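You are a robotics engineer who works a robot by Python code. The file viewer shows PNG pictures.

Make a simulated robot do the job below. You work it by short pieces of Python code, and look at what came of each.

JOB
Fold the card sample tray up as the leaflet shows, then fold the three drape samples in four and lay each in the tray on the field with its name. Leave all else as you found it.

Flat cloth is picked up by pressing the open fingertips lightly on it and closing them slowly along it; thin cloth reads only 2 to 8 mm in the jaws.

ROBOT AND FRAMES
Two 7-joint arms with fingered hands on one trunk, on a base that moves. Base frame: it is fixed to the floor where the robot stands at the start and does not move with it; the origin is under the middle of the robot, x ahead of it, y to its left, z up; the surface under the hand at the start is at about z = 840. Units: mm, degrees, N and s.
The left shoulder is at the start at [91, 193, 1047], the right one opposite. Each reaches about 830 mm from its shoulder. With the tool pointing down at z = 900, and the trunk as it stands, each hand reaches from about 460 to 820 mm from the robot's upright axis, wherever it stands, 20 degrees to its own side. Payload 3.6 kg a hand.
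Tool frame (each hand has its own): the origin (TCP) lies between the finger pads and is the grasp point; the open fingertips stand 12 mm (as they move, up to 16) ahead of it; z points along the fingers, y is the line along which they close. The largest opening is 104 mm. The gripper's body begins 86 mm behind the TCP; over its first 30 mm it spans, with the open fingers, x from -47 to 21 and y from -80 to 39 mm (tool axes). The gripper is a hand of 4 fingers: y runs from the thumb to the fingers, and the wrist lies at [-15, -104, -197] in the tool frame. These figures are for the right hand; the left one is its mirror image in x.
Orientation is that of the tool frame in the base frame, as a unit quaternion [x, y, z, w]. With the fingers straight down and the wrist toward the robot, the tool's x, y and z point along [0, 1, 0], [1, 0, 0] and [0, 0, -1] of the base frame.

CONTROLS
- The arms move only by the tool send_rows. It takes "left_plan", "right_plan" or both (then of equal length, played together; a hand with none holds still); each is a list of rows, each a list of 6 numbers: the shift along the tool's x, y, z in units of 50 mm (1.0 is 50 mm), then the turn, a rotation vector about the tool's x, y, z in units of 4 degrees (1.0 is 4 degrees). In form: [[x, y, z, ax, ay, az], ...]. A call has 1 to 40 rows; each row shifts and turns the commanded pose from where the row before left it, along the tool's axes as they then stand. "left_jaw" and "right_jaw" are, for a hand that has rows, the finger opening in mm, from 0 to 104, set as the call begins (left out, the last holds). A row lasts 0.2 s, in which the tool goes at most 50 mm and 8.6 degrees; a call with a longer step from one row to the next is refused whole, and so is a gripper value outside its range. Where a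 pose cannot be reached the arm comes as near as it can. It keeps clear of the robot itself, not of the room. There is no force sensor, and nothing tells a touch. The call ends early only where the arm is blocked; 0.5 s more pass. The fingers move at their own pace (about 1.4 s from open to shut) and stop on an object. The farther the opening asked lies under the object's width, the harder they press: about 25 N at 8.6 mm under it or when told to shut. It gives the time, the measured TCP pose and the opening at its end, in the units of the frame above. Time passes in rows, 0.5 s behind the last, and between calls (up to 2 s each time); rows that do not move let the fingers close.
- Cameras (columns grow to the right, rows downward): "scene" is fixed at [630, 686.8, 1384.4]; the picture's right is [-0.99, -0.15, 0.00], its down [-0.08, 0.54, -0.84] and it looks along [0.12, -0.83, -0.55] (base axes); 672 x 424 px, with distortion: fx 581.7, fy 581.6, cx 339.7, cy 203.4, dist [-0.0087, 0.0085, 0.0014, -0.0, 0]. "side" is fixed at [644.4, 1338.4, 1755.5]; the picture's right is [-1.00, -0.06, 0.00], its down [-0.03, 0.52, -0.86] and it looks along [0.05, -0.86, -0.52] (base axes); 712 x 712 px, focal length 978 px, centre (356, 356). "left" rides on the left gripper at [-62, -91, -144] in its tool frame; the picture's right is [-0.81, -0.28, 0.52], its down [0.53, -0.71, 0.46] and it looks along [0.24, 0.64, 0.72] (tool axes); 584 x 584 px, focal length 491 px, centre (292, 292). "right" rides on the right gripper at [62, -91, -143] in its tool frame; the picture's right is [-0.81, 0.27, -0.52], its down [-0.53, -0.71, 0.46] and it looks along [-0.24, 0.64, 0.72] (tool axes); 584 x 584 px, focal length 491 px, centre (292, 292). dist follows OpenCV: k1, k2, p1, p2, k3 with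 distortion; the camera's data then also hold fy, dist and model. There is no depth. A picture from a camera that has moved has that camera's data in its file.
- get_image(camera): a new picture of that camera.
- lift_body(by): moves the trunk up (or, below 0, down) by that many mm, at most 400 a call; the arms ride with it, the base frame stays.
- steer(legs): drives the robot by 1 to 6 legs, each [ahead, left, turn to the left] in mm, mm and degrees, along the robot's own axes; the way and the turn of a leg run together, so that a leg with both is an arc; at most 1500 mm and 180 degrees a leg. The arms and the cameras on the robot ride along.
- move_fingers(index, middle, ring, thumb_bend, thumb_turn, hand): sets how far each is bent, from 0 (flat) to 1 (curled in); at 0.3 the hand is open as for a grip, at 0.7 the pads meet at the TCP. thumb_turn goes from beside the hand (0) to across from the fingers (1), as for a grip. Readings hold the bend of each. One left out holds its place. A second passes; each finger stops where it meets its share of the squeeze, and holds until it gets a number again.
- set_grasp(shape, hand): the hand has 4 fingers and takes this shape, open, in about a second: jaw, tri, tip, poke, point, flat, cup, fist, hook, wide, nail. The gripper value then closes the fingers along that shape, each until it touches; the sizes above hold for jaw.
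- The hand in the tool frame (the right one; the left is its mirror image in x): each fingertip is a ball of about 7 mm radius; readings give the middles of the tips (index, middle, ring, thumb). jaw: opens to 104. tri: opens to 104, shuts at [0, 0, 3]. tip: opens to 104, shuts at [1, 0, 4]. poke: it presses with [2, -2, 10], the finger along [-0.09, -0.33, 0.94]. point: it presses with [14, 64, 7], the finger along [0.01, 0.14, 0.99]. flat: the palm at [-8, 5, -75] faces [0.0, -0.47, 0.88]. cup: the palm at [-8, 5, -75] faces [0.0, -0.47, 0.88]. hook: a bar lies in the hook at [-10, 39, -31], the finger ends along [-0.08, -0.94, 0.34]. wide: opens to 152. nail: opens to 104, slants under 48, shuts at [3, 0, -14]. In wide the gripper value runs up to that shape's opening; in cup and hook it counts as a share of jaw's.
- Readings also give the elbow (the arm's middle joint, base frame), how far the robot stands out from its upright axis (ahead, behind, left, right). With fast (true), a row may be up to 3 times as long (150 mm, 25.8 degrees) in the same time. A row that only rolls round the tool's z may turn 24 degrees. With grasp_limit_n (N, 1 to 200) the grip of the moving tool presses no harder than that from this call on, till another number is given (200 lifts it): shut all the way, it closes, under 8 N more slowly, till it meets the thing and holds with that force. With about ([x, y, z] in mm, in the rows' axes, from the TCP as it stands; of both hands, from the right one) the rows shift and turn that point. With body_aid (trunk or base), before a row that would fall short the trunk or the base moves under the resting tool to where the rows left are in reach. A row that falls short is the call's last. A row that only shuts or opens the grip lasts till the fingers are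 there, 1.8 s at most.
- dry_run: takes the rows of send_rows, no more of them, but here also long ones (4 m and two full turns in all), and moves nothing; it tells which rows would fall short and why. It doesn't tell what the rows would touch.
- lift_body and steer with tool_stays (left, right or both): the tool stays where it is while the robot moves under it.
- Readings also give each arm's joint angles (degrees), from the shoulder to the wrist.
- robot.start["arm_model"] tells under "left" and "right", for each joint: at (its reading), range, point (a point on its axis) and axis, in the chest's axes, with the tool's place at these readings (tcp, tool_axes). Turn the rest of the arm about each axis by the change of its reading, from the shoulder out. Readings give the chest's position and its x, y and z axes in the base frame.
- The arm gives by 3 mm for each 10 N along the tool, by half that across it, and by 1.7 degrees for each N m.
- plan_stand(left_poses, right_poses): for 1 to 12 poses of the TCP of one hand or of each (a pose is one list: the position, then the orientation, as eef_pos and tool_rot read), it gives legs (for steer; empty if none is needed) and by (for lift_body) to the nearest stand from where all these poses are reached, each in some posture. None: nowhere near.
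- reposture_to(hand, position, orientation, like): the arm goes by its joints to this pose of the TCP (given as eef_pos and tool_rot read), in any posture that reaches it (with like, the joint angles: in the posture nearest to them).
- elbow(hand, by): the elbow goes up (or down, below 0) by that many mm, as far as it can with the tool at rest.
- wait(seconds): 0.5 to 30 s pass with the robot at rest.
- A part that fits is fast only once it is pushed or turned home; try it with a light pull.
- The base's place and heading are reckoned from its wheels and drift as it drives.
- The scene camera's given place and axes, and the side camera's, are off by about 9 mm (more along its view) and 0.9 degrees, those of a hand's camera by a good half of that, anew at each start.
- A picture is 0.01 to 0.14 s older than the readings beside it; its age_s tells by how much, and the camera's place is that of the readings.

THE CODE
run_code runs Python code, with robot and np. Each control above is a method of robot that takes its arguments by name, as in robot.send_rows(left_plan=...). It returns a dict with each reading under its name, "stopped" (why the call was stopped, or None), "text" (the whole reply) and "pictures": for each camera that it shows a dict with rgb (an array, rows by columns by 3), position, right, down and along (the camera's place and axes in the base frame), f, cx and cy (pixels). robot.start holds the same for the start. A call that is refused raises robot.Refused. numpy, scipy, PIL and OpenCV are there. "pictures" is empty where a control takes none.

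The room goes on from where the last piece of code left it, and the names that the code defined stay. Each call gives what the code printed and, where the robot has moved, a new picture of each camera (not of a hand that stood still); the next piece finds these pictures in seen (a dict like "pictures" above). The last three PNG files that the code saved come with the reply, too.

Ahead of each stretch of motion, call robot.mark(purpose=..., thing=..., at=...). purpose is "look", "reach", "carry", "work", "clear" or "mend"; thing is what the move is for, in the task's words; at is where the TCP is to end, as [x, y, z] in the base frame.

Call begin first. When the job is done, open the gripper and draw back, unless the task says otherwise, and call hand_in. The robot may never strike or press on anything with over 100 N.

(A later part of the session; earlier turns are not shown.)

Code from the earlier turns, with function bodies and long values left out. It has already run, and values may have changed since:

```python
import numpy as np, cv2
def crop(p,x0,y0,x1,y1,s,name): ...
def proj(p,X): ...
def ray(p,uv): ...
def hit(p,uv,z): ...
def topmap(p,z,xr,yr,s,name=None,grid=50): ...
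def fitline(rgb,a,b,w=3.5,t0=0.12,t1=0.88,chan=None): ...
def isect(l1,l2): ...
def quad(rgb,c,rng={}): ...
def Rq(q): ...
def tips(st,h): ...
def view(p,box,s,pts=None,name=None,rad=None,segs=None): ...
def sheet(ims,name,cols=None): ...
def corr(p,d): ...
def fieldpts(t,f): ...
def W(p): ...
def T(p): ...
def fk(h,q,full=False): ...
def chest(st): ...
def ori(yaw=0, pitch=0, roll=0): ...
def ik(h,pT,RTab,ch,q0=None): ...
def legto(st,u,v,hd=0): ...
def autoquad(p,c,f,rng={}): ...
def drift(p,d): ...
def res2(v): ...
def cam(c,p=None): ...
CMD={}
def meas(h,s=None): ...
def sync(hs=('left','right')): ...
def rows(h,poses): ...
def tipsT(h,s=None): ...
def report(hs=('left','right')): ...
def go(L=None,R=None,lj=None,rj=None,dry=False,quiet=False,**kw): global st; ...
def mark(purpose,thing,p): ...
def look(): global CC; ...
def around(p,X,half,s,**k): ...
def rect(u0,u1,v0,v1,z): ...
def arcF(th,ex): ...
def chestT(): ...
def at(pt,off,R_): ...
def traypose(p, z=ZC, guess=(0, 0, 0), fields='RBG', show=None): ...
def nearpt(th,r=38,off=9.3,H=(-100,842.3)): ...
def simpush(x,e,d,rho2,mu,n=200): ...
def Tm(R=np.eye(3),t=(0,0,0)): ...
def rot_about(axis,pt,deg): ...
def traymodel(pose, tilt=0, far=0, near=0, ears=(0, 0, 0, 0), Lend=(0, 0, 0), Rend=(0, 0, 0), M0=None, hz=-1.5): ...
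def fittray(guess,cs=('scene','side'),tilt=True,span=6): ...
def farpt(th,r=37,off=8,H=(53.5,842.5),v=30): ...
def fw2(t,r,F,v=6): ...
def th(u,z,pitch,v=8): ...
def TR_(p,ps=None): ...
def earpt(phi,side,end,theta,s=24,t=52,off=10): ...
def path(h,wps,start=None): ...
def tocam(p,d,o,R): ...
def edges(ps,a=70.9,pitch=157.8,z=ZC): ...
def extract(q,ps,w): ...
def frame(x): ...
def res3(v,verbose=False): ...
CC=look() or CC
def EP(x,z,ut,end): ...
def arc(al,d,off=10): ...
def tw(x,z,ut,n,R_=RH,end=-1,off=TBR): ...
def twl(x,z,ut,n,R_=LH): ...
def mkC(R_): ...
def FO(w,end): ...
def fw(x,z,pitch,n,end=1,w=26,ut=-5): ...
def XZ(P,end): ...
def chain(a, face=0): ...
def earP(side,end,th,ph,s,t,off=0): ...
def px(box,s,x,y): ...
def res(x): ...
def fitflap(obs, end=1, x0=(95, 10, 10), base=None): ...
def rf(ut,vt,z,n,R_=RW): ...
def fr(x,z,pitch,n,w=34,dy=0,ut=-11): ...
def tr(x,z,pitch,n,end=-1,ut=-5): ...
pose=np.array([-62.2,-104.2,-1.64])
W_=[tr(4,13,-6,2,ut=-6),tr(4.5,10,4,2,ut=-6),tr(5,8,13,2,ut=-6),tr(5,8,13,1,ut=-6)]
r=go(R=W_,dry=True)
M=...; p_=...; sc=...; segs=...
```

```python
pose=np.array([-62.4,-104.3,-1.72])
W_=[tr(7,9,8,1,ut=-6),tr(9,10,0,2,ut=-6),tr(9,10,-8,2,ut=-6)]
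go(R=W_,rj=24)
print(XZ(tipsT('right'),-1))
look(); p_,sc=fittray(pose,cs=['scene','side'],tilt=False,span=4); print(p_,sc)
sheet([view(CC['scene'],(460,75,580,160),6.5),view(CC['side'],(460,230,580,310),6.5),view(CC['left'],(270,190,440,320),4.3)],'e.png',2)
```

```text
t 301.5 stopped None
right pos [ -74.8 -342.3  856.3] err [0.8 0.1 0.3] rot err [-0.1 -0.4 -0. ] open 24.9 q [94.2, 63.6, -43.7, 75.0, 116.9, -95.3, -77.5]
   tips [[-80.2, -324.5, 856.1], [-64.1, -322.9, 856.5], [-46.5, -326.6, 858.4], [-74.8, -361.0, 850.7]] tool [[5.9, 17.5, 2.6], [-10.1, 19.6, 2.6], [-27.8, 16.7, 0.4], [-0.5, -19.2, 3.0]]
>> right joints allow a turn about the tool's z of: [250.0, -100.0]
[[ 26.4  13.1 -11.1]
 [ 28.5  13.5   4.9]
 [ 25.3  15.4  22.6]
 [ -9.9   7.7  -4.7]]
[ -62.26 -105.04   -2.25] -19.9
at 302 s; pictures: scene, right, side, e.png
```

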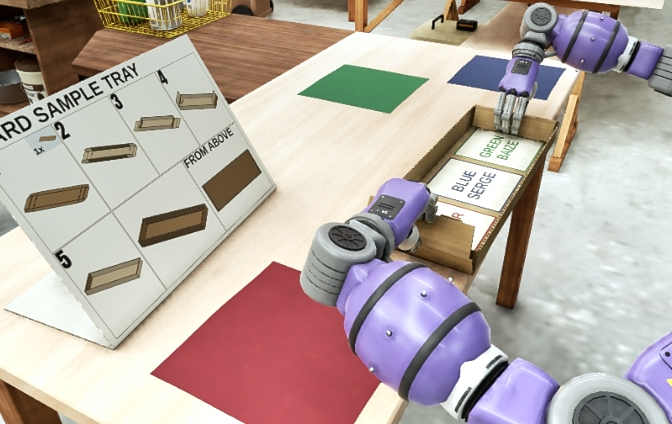

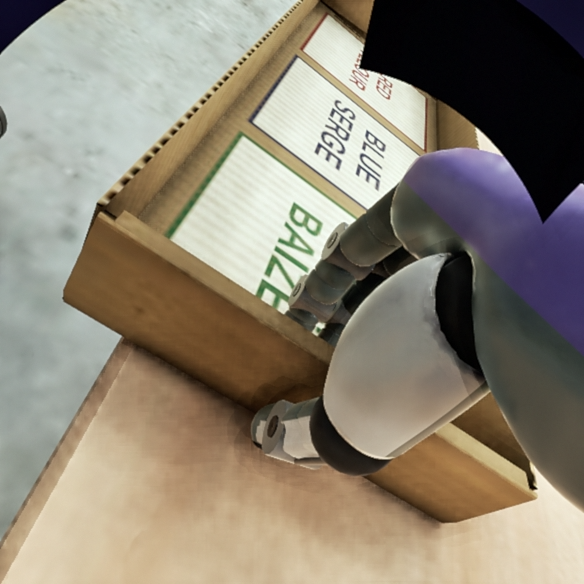

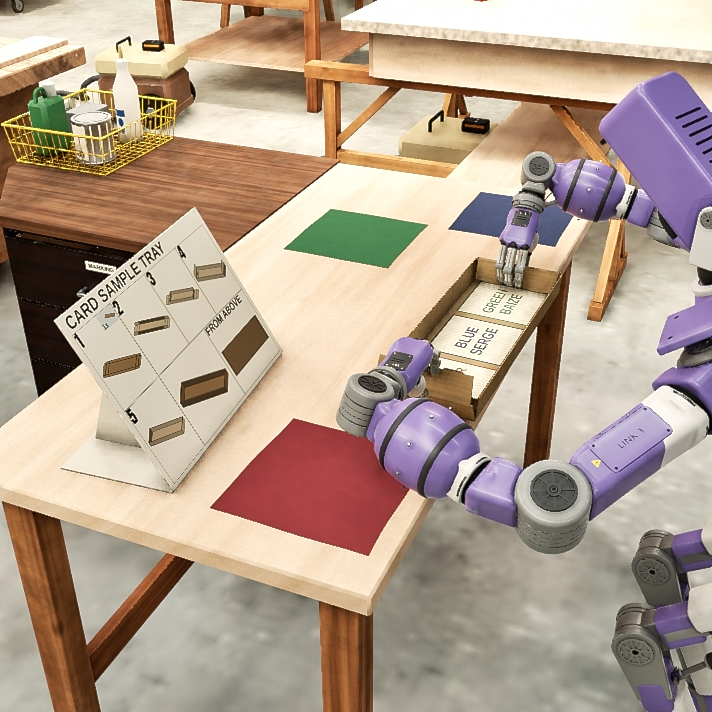

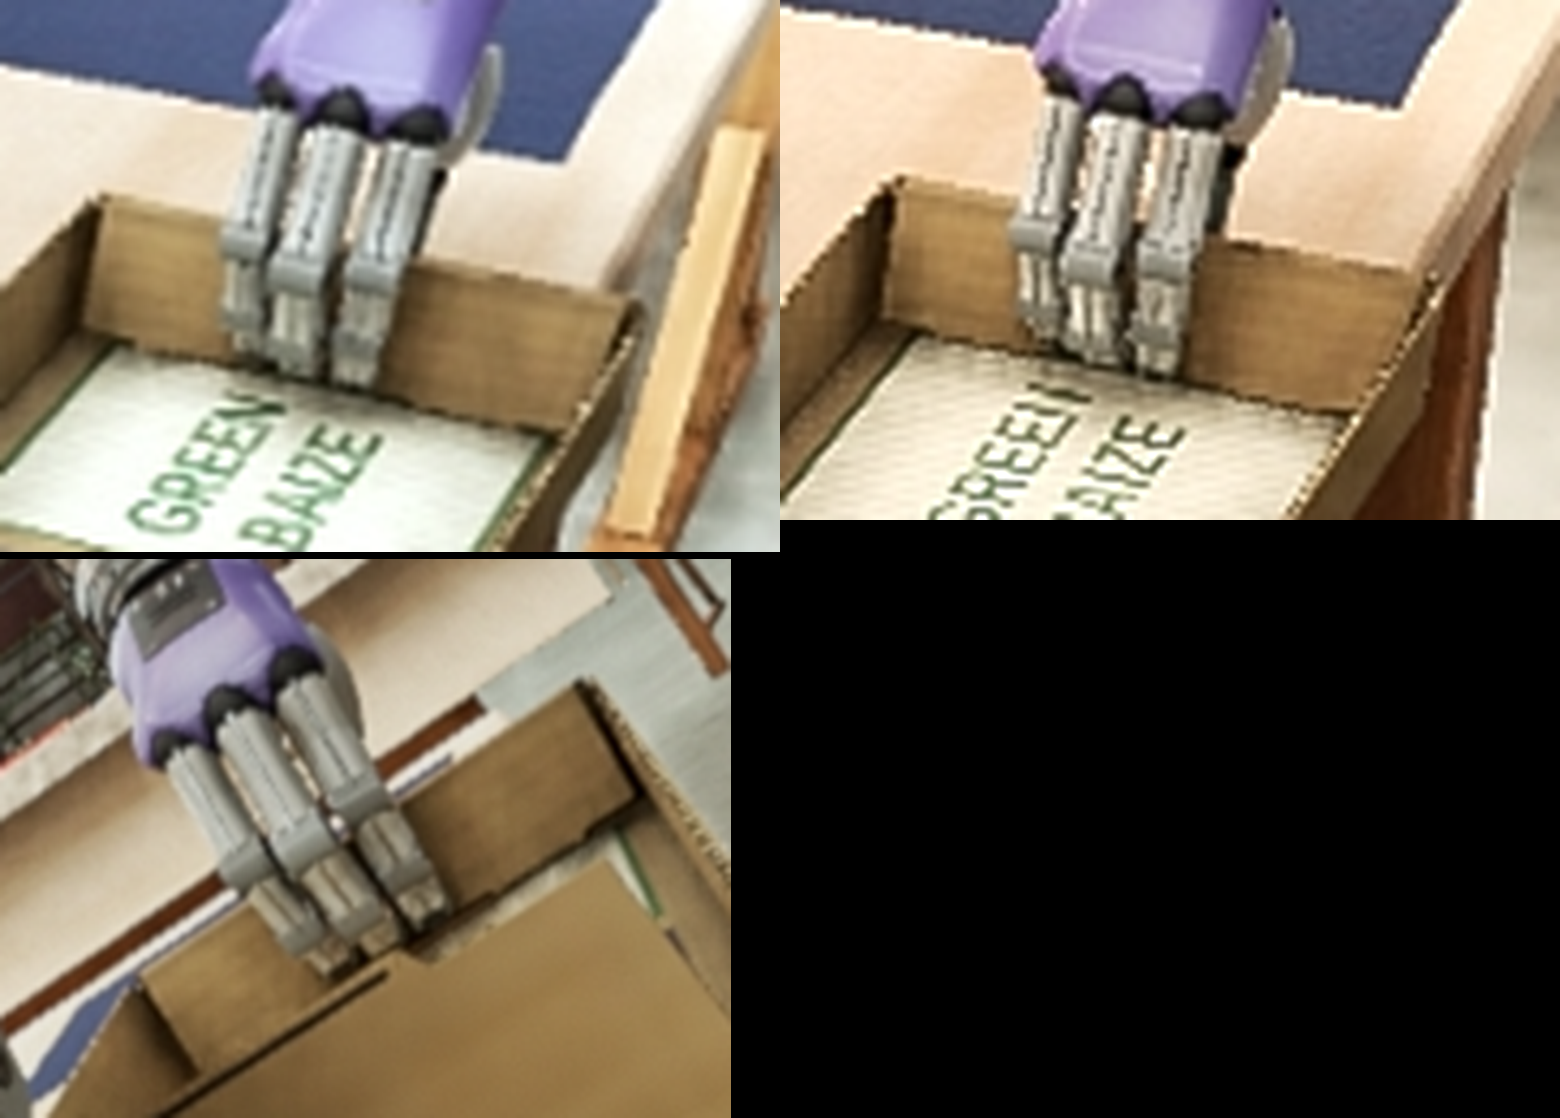

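```python
pose=np.array([-62.3,-105.0,-2.25])
print(XZ(CMD['right'][0]+CMD['right'][1]@[0,0,3.],-1))
go(R=[tr(9,14.5,7,2,ut=-5)],quiet=True)
print(XZ(tipsT('right'),-1))
go(R=[tr(5,13.5,8,2,ut=-5),tr(4,12.5,8,3,ut=-5)],rj=0)
print(XZ(tipsT('right'),-1))
look(); p_,sc=fittray(pose,cs=['scene','side'],tilt=False,span=4); print(p_,sc)
sheet([view(CC['scene'],(460,75,580,160),6.5),view(CC['side'],(460,230,580,310),6.5),view(CC['left'],(270,190,440,320),4.3),view(CC['right'],(0,0,584,584),1)],'e.png',2)
```

```text
[[ 9.7 10.  -3.9]]
[[ 29.4  10.6 -10.1]
 [ 29.3  12.7   5.7]
 [ 26.8  14.9  22.7]
 [-10.5  16.3  -5. ]]
t 304.0 stopped None
right pos [ -78.4 -346.3  859.5] err [-1.6  0.9  1. ] rot err [ 0.1 -0.1  0.1] open 15.2 q [99.1, 63.2, -47.4, 83.3, 104.0, -97.3, -68.6]
   tips [[-84.0, -335.2, 855.8], [-67.3, -334.9, 855.8], [-51.1, -336.0, 858.6], [-79.0, -354.0, 859.4]] tool [[6.0, 11.3, 2.2], [-10.6, 12.2, 2.1], [-26.9, 11.3, -0.6], [0.3, -7.6, 1.2]]
>> right joints allow a turn about the tool's z of: [140.0, -110.0]
[[ 16.2  12.8 -12.6]
 [ 17.1  12.8   4. ]
 [ 16.6  15.6  20.3]
 [ -2.4  16.4  -6.9]]
[ -61.52 -102.36   -2.82] -17.2
at 304 s; pictures: scene, right, side, e.png
```

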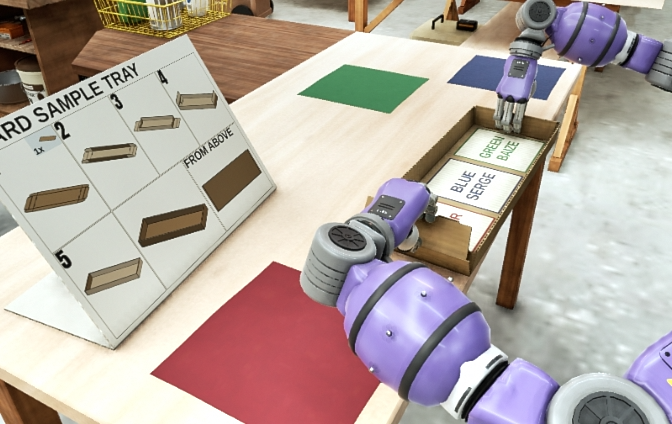

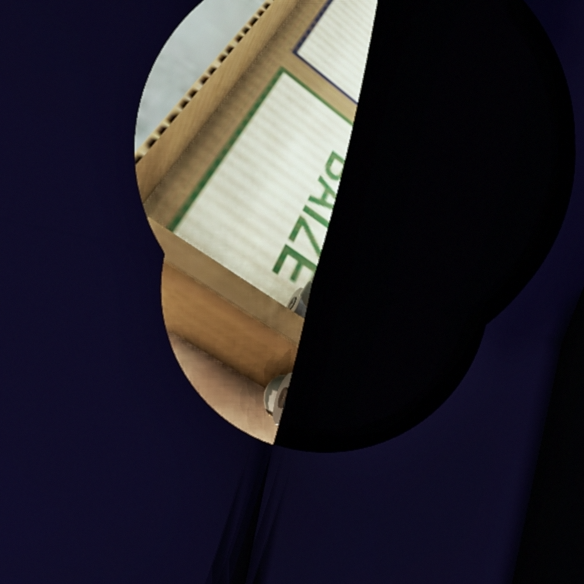

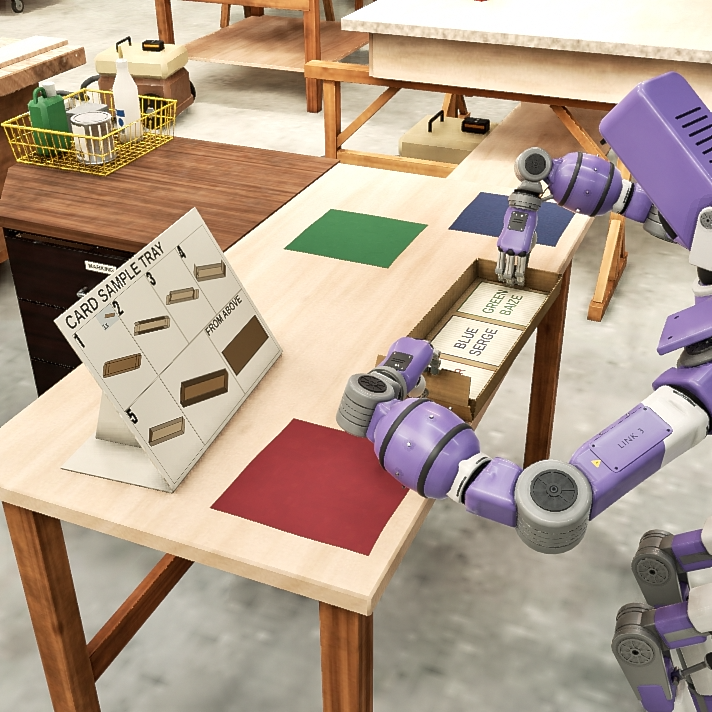

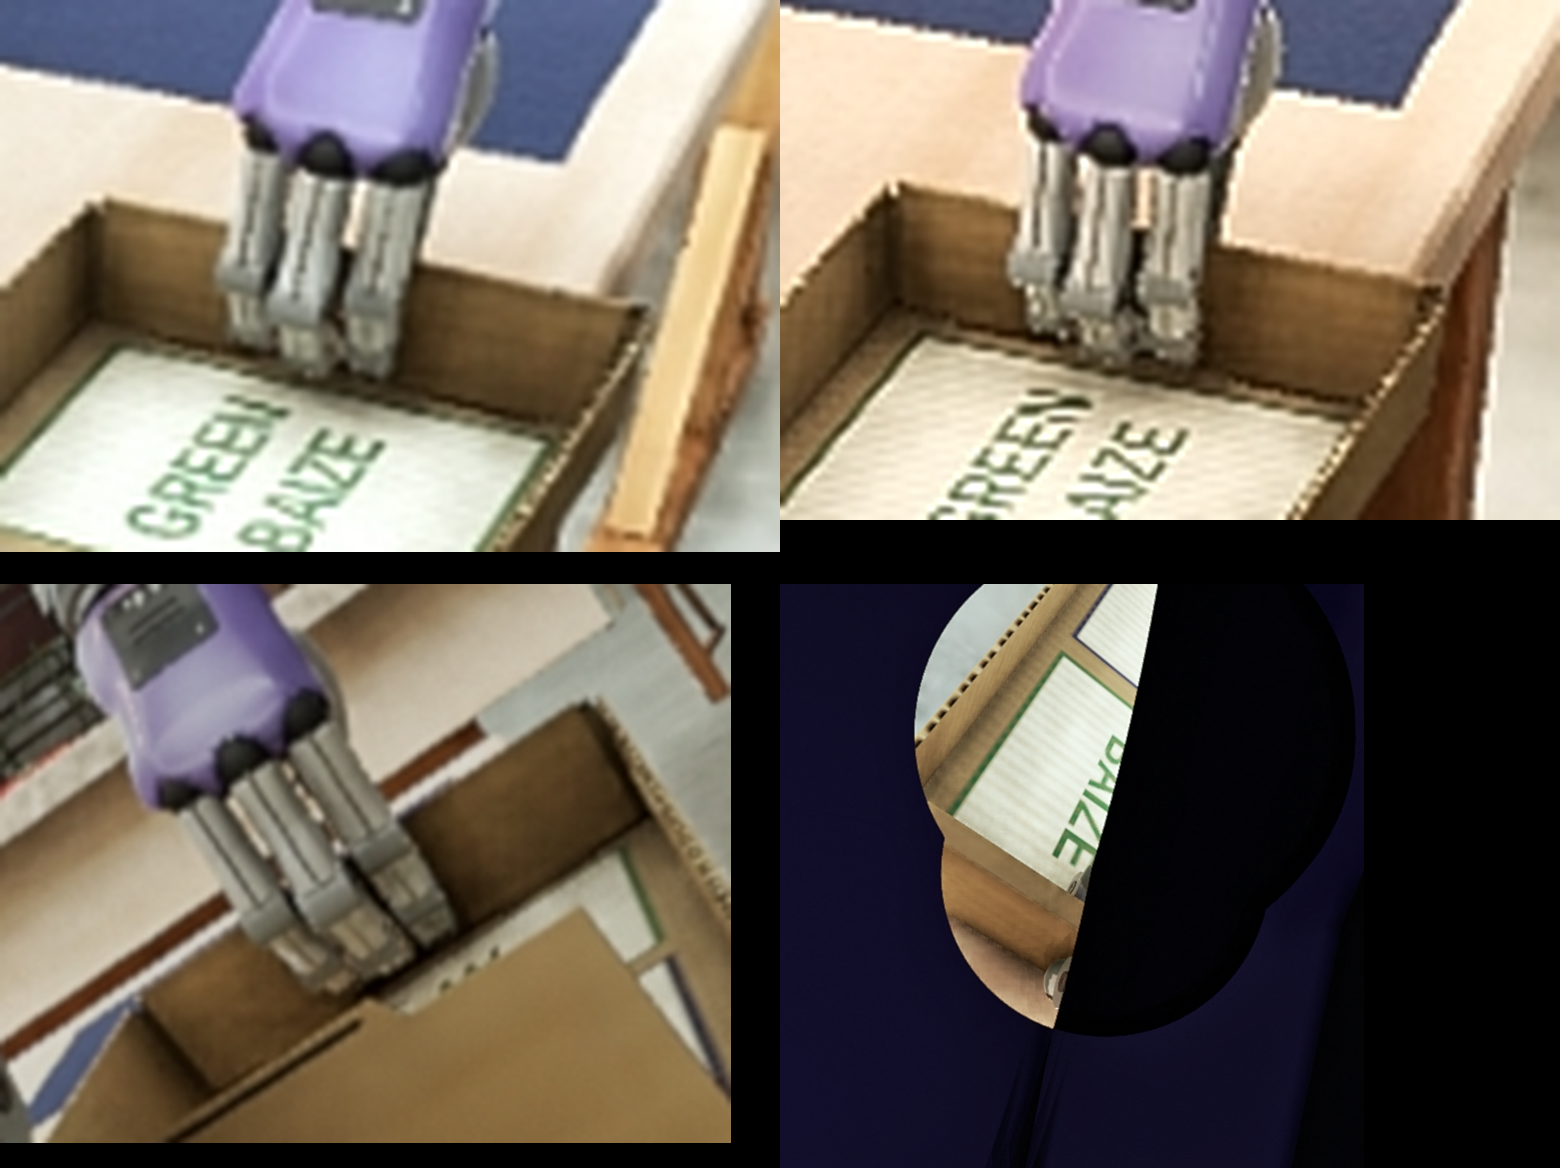

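```python
look()
report()
print(pose)
from PIL import Image
Image.fromarray(CC['scene']['rgb']).resize((1344,848),Image.LANCZOS).save('e.png')
Image.fromarray(CC['side']['rgb']).resize((1424,1424),Image.LANCZOS).save('g.png')
Image.fromarray(np.hstack([CC['left']['rgb'],CC['right']['rgb']])).resize((1752,876),Image.LANCZOS).save('h.png')
```

```text
t 304.0 stopped None
left pos [-63.8 174.6 917.1] err [-0.5 -2.9 -0.2] rot err [ 0.2 -0.3  0.1] open 24.4 q [88.9, 56.8, -44.2, 83.8, 144.6, -76.3, -76.1]
   tips [[-70.2, 158.3, 927.0], [-53.8, 157.6, 927.2], [-36.3, 159.9, 929.7], [-63.4, 187.8, 902.0]] tool [[-6.0, 18.9, 3.5], [10.4, 19.2, 3.7], [27.8, 18.9, 0.2], [0.1, -19.9, 2.5]]
right pos [ -78.4 -346.3  859.5] err [-1.6  0.9  1. ] rot err [ 0.1 -0.1  0.1] open 15.2 q [99.1, 63.2, -47.4, 83.3, 104.0, -97.3, -68.6]
   tips [[-84.0, -335.2, 855.8], [-67.3, -334.9, 855.8], [-51.1, -336.0, 858.6], [-79.0, -354.0, 859.4]] tool [[6.0, 11.3, 2.2], [-10.6, 12.2, 2.1], [-26.9, 11.3, -0.6], [0.3, -7.6, 1.2]]
>> right joints allow a turn about the tool's z of: [140.0, -110.0]
[ -62.3  -105.     -2.25]
at 304 s; pictures: e.png, g.png, h.png
```

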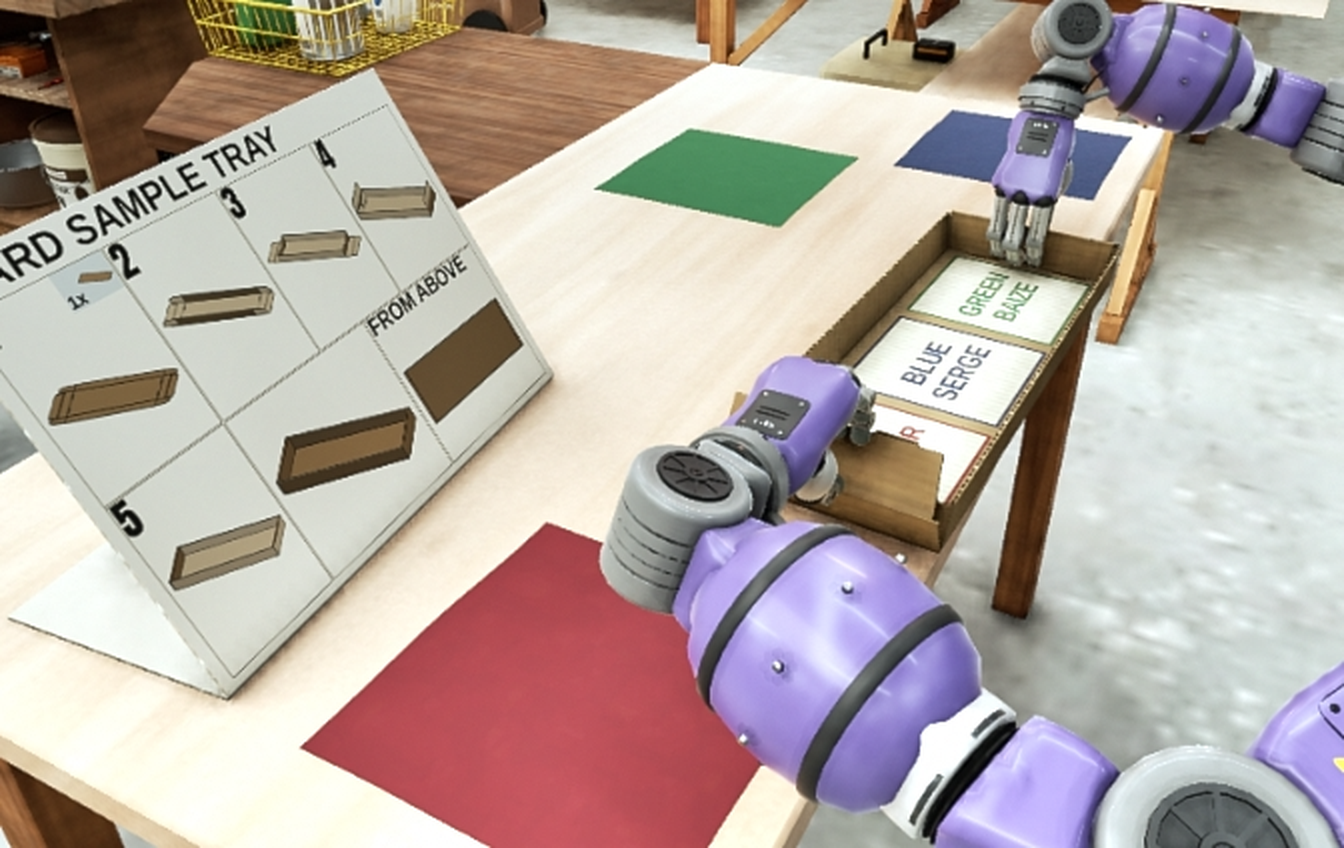

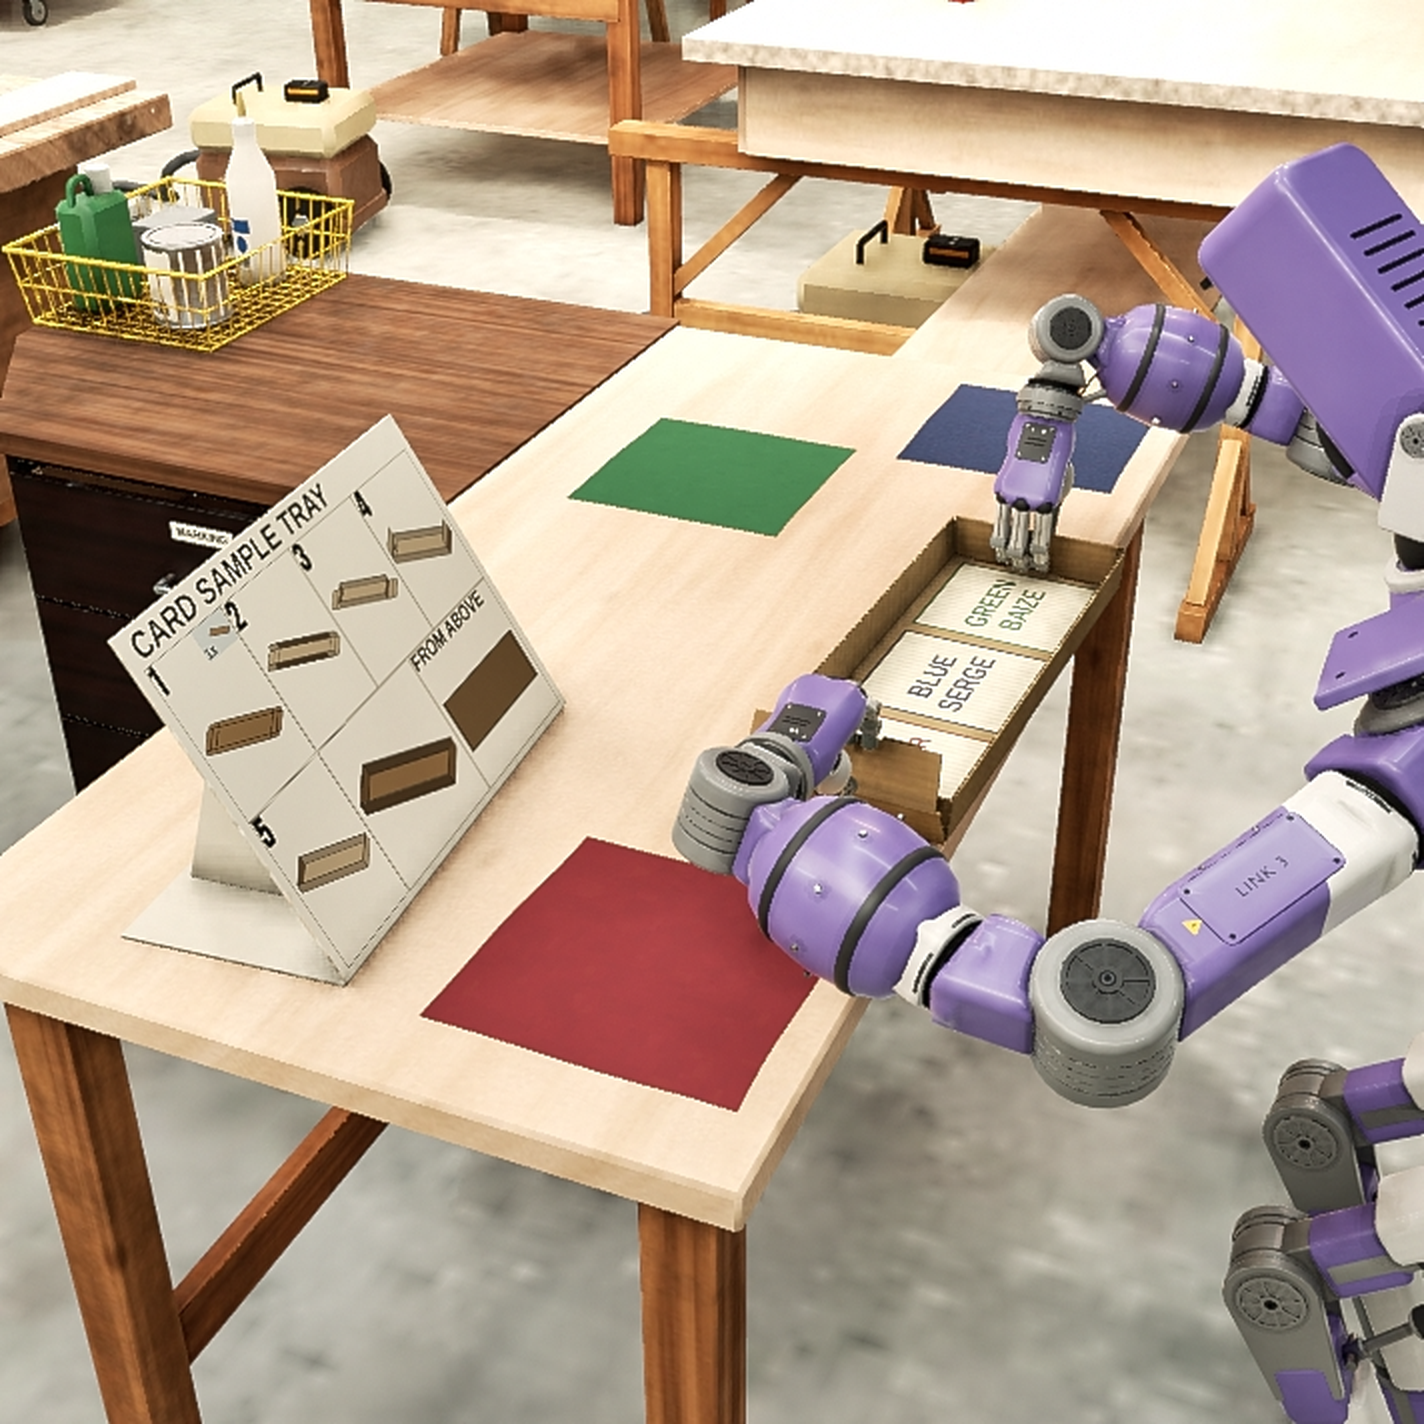

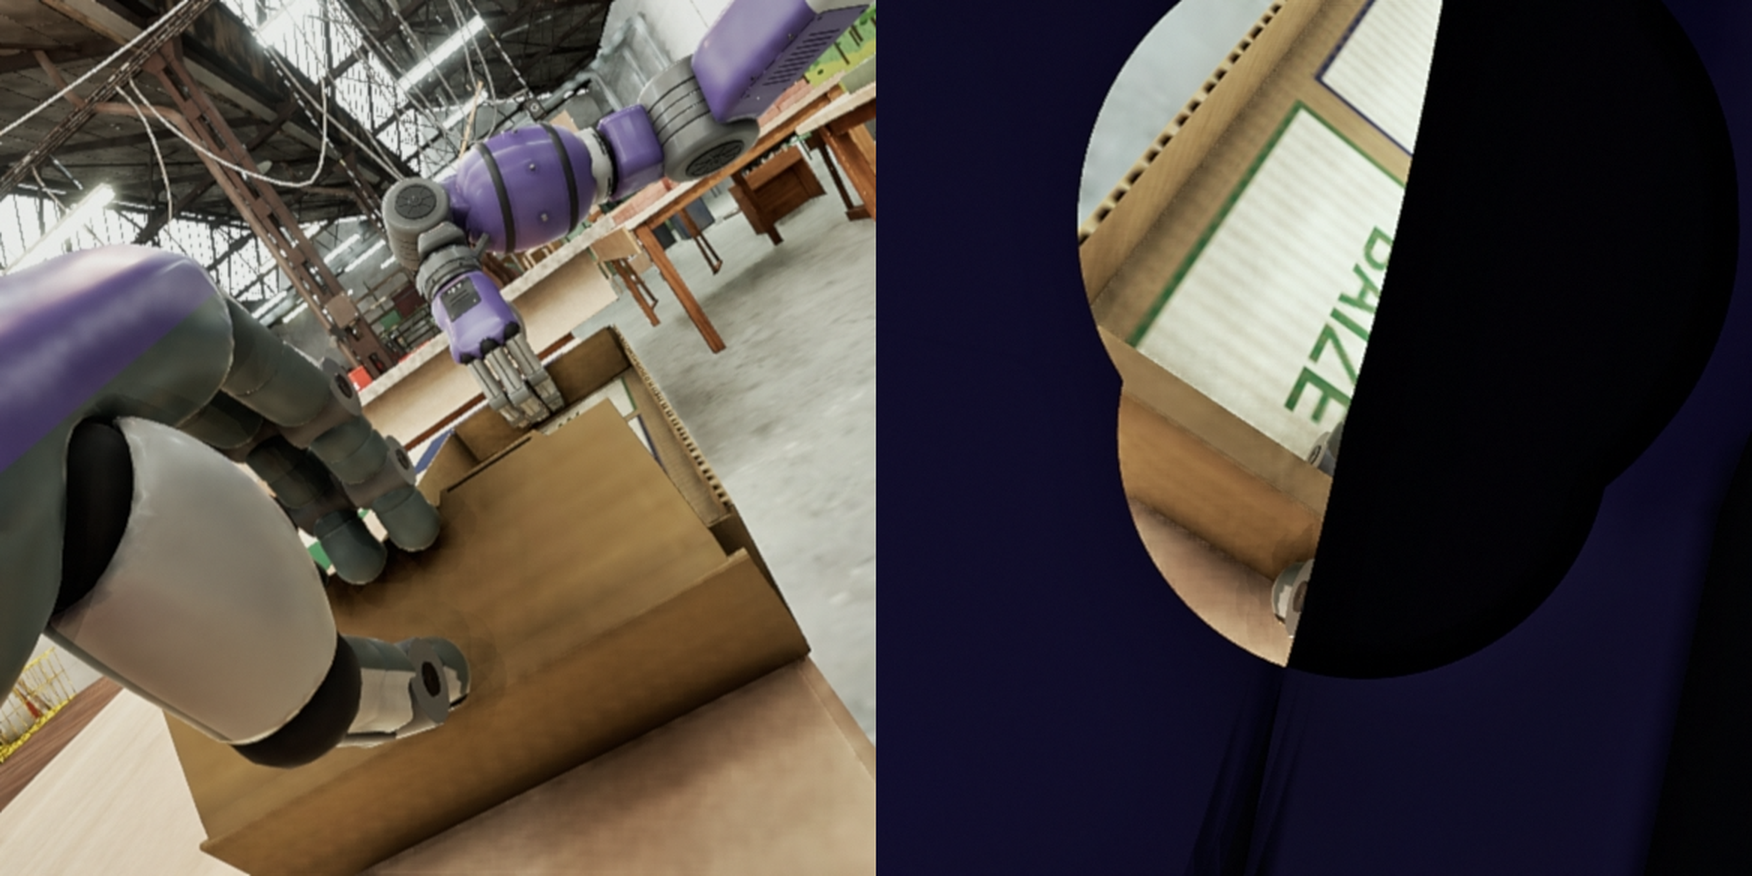

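```python
print(fittray((-61.5,-102.4,-2.8),tilt=False,span=4))
pose=np.array(fittray((-61.5,-102.4,-2.8),tilt=False,span=4)[0])
M=traymodel(pose,0,90,90,(90,90,90,90),Lend=(70,27,28),Rend=(90,90,90),hz=0)
segs=list(M.values())
c0=EP(0,40,0,1)
ims=[around(CC['scene'],c0,75,6),around(CC['side'],c0,75,6),around(CC['scene'],c0,75,6,segs=segs),around(CC['side'],c0,75,6,segs=segs)]
sheet(ims,'e.png',2)
sheet([view(CC['left'],(230,200,584,584),2.5),view(CC['left'],(230,200,584,584),2.5,segs=[M[k] for k in M if not k.startswith('R_')])],'g.png')
print(XZ(tipsT('left'),1),XZ(tipsT('right'),-1))
```

```text
(array([ -61.52, -102.36,   -2.82]), np.float64(-17.2))
[[-12.9  84.  -21.5]
 [-13.1  84.2  -5.1]
 [-16.1  86.7  12.3]
 [-42.7  59.  -16.1]] [[ 13.4  12.8 -11. ]
 [ 14.5  12.8   5.6]
 [ 14.1  15.6  21.9]
 [ -5.1  16.4  -5.1]]
at 304 s; pictures: e.png, g.png
```

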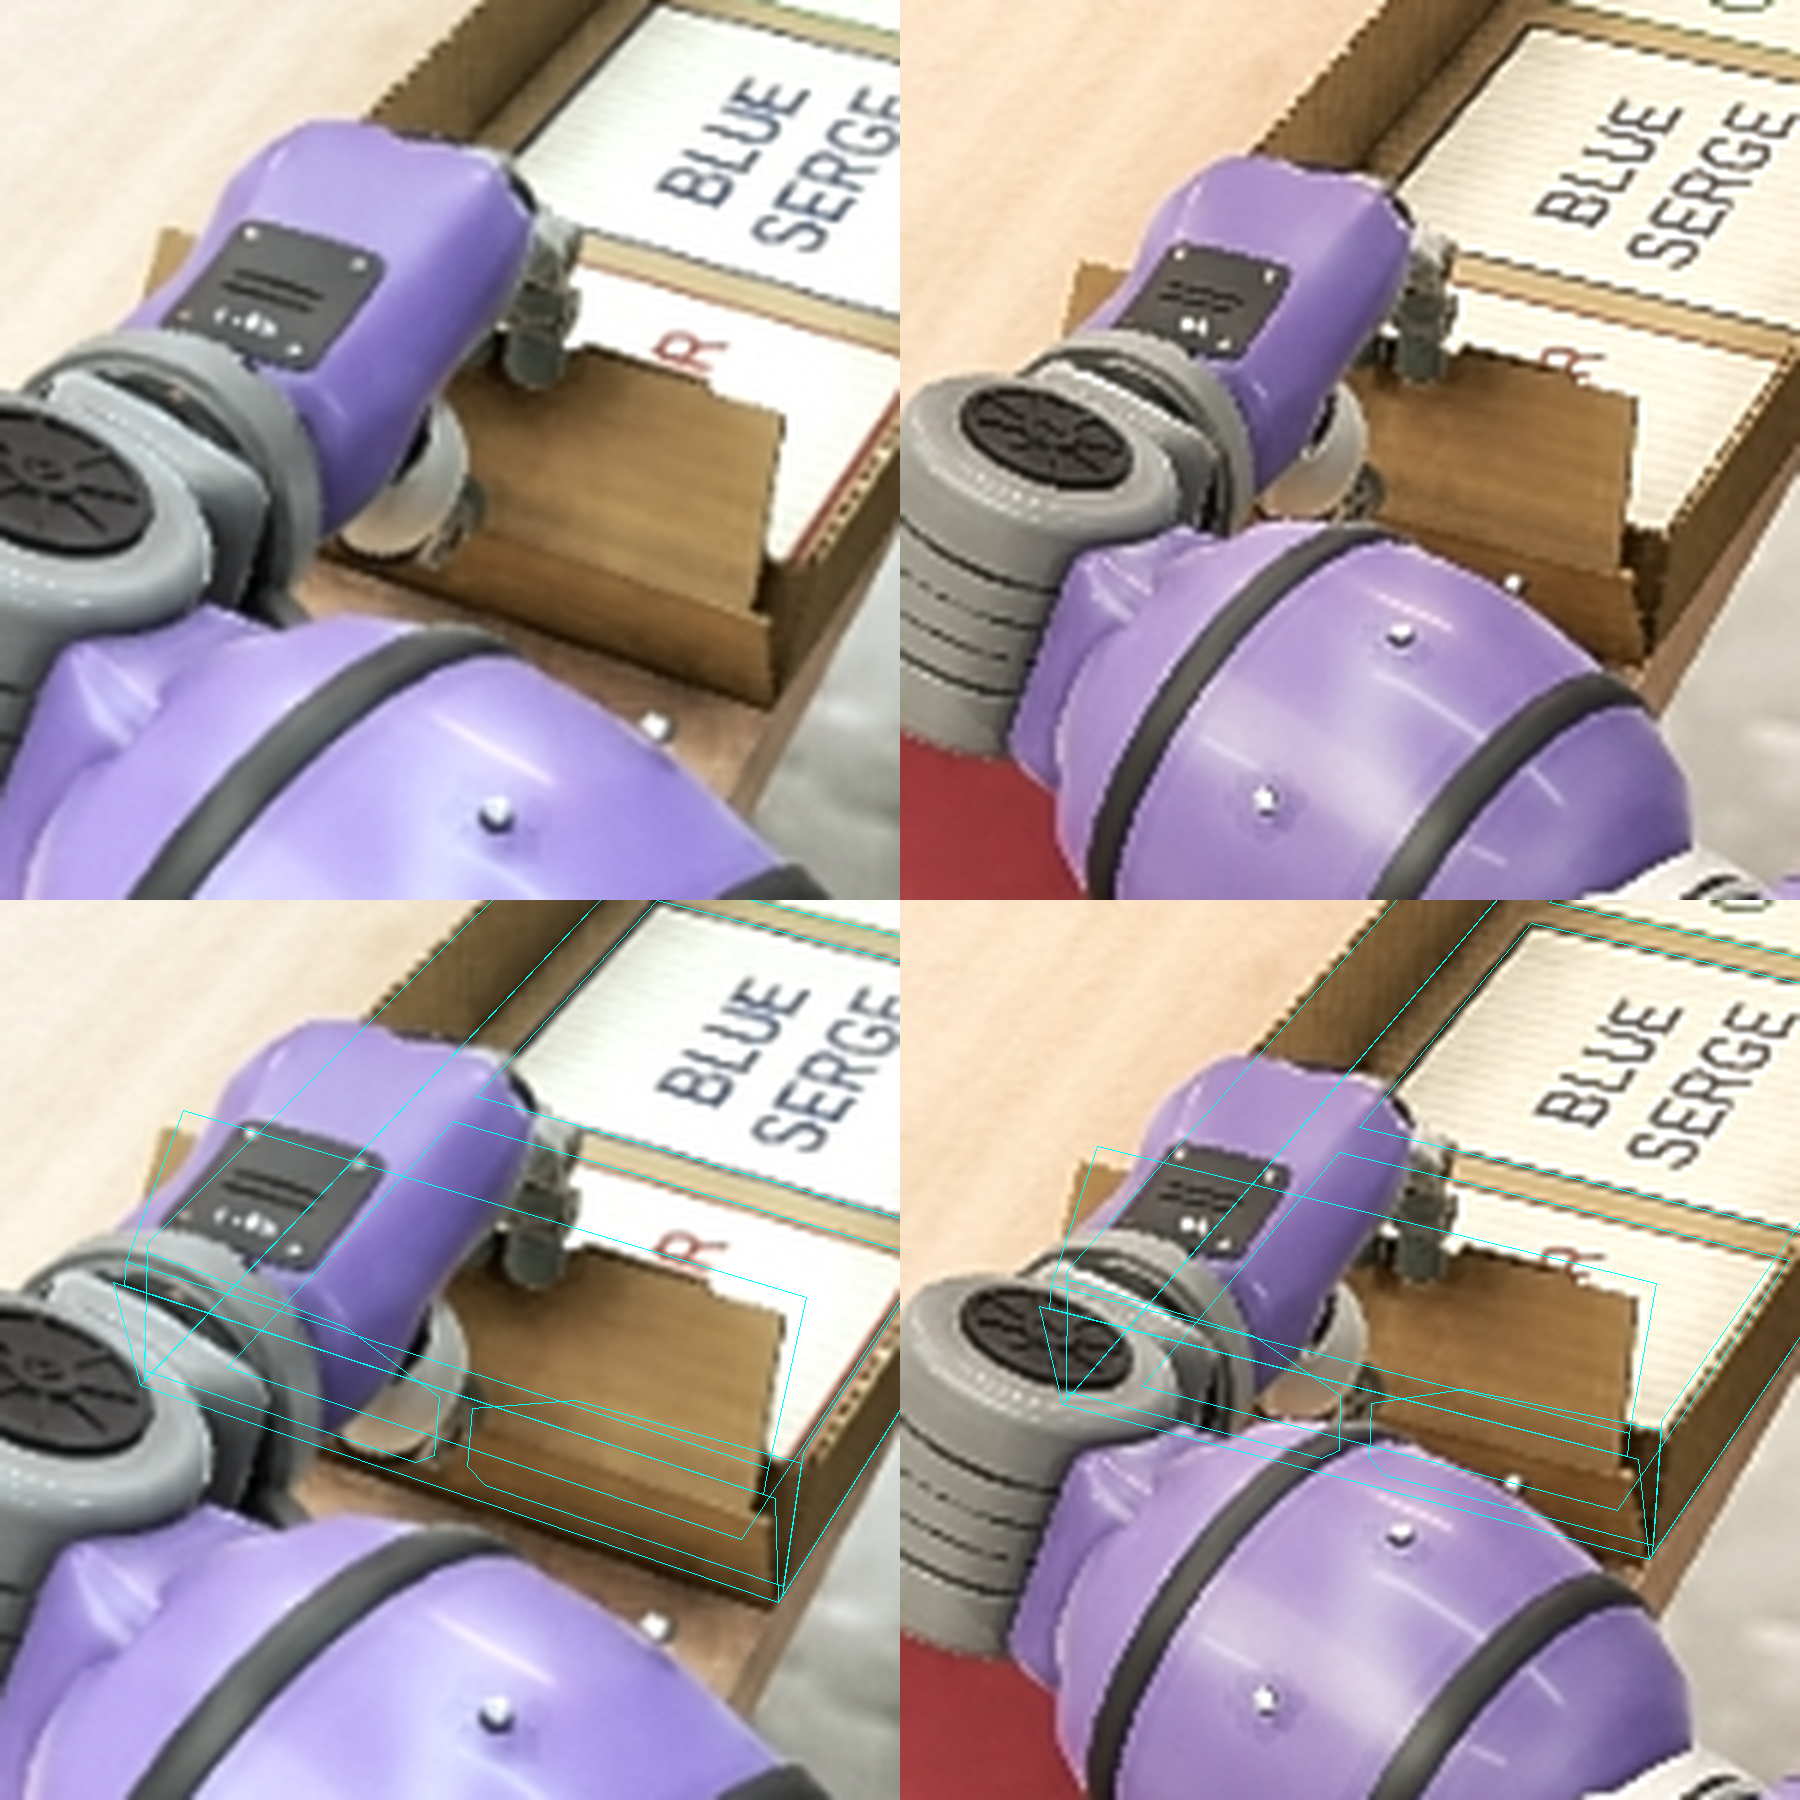

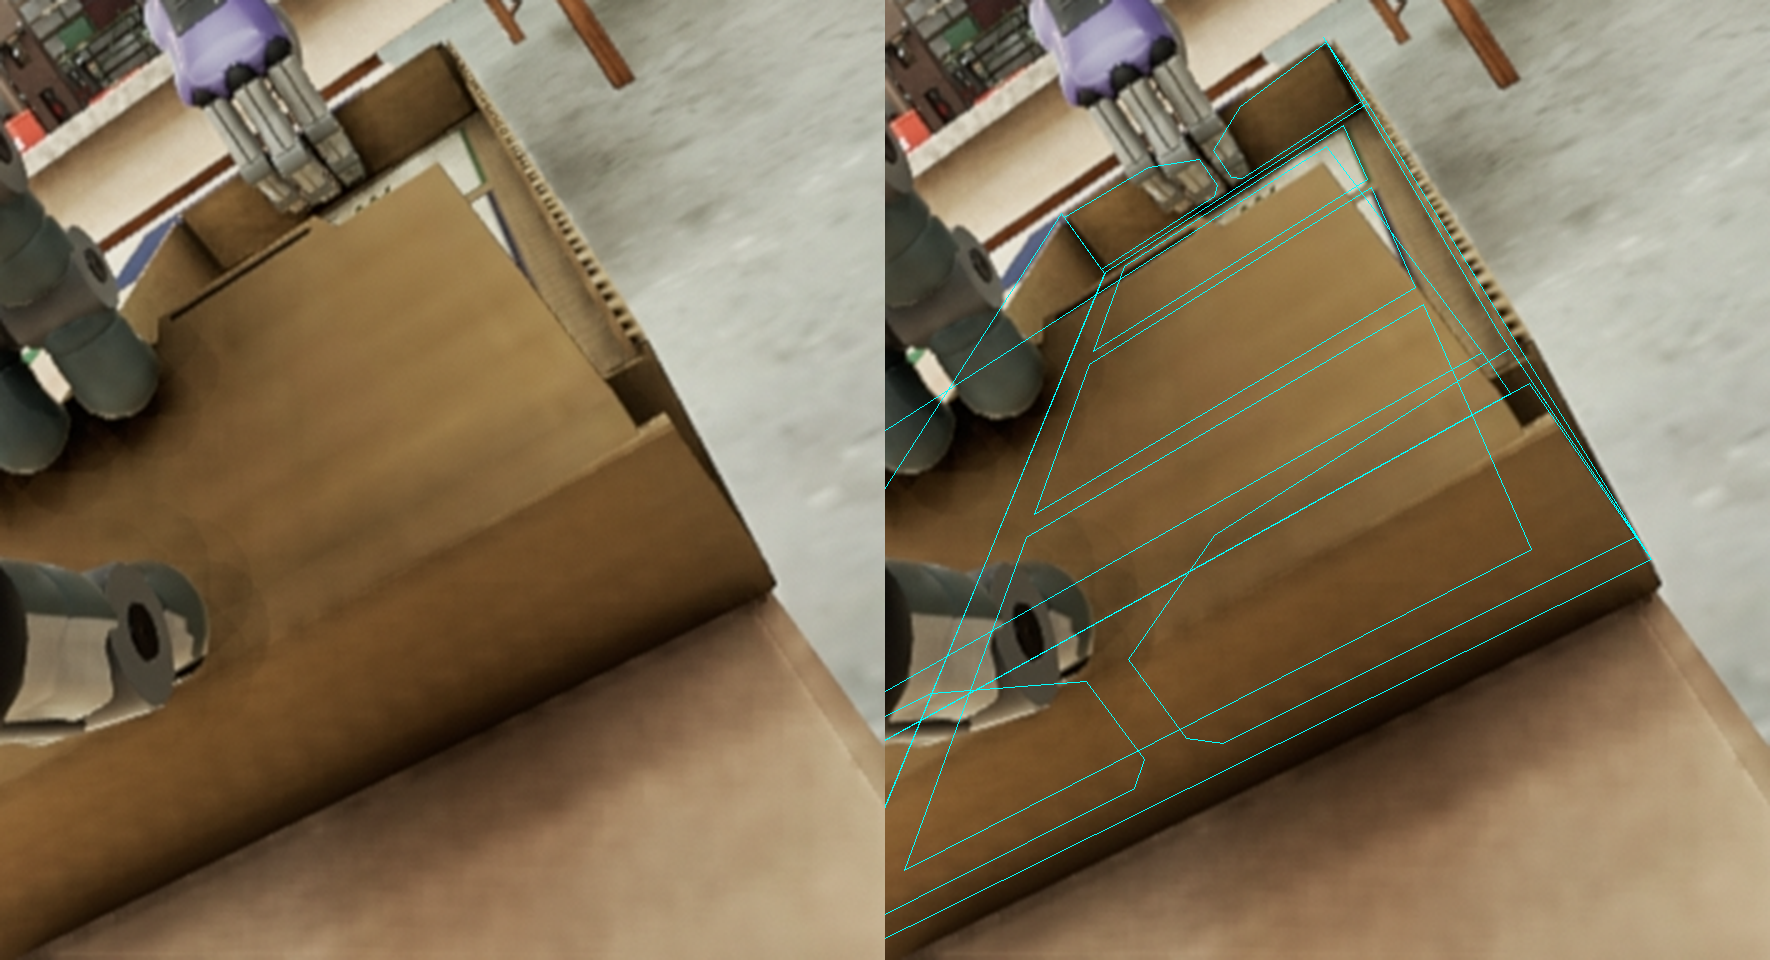

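```python
mark('work','left end wall of the tray',EP(10,55,-5,1))
Lp=[fw(-11,85,-42,2,w=24),fw(-3,84,-41,2,w=24),fw(9,78,-40,2,w=24),fw(17,70,-37,2,w=24),fw(21,63,-33,2,w=24)]
r=go(Lp,None,dry=True)
if 'every row' in r['text']:
    go(Lp,None)
    look()
    print(XZ(tipsT('left'),1))
    c0=EP(0,40,0,1)
    sheet([around(CC['scene'],c0,75,6),around(CC['side'],c0,75,6)],'e.png',2)
```

```text
left rows 10 max step [6.8 2. ]
every row is in reach
left fingertips at the last pose, as now bent (base frame): [[605.0, -22.0, 906.0], [621.0, -29.0, 906.0], [638.0, -33.0, 909.0], [624.0, 6.0, 886.0]]
t 306.6 stopped None
left pos [-56.2 140.7 899.1] err [-1.7 -1.   0.1] rot err [ 0.1 -0.3 -0.2] open 24.2 q [95.0, 52.3, -50.6, 84.9, 135.0, -74.6, -70.8]
   tips [[-63.2, 123.2, 906.4], [-46.8, 122.0, 906.5], [-29.4, 123.3, 909.3], [-55.3, 156.0, 886.2]] tool [[-6.0, 18.9, 3.5], [10.4, 19.2, 3.7], [27.8, 18.9, 0.2], [0.1, -19.9, 2.5]]
>> left joints allow a turn about the tool's z of: [110.0, -220.0]
[[ 21.8  63.4 -12.8]
 [ 22.2  63.5   3.6]
 [ 20.1  66.3  21. ]
 [-11.3  43.2  -6.5]]
at 307 s; pictures: scene, left, side, e.png
```

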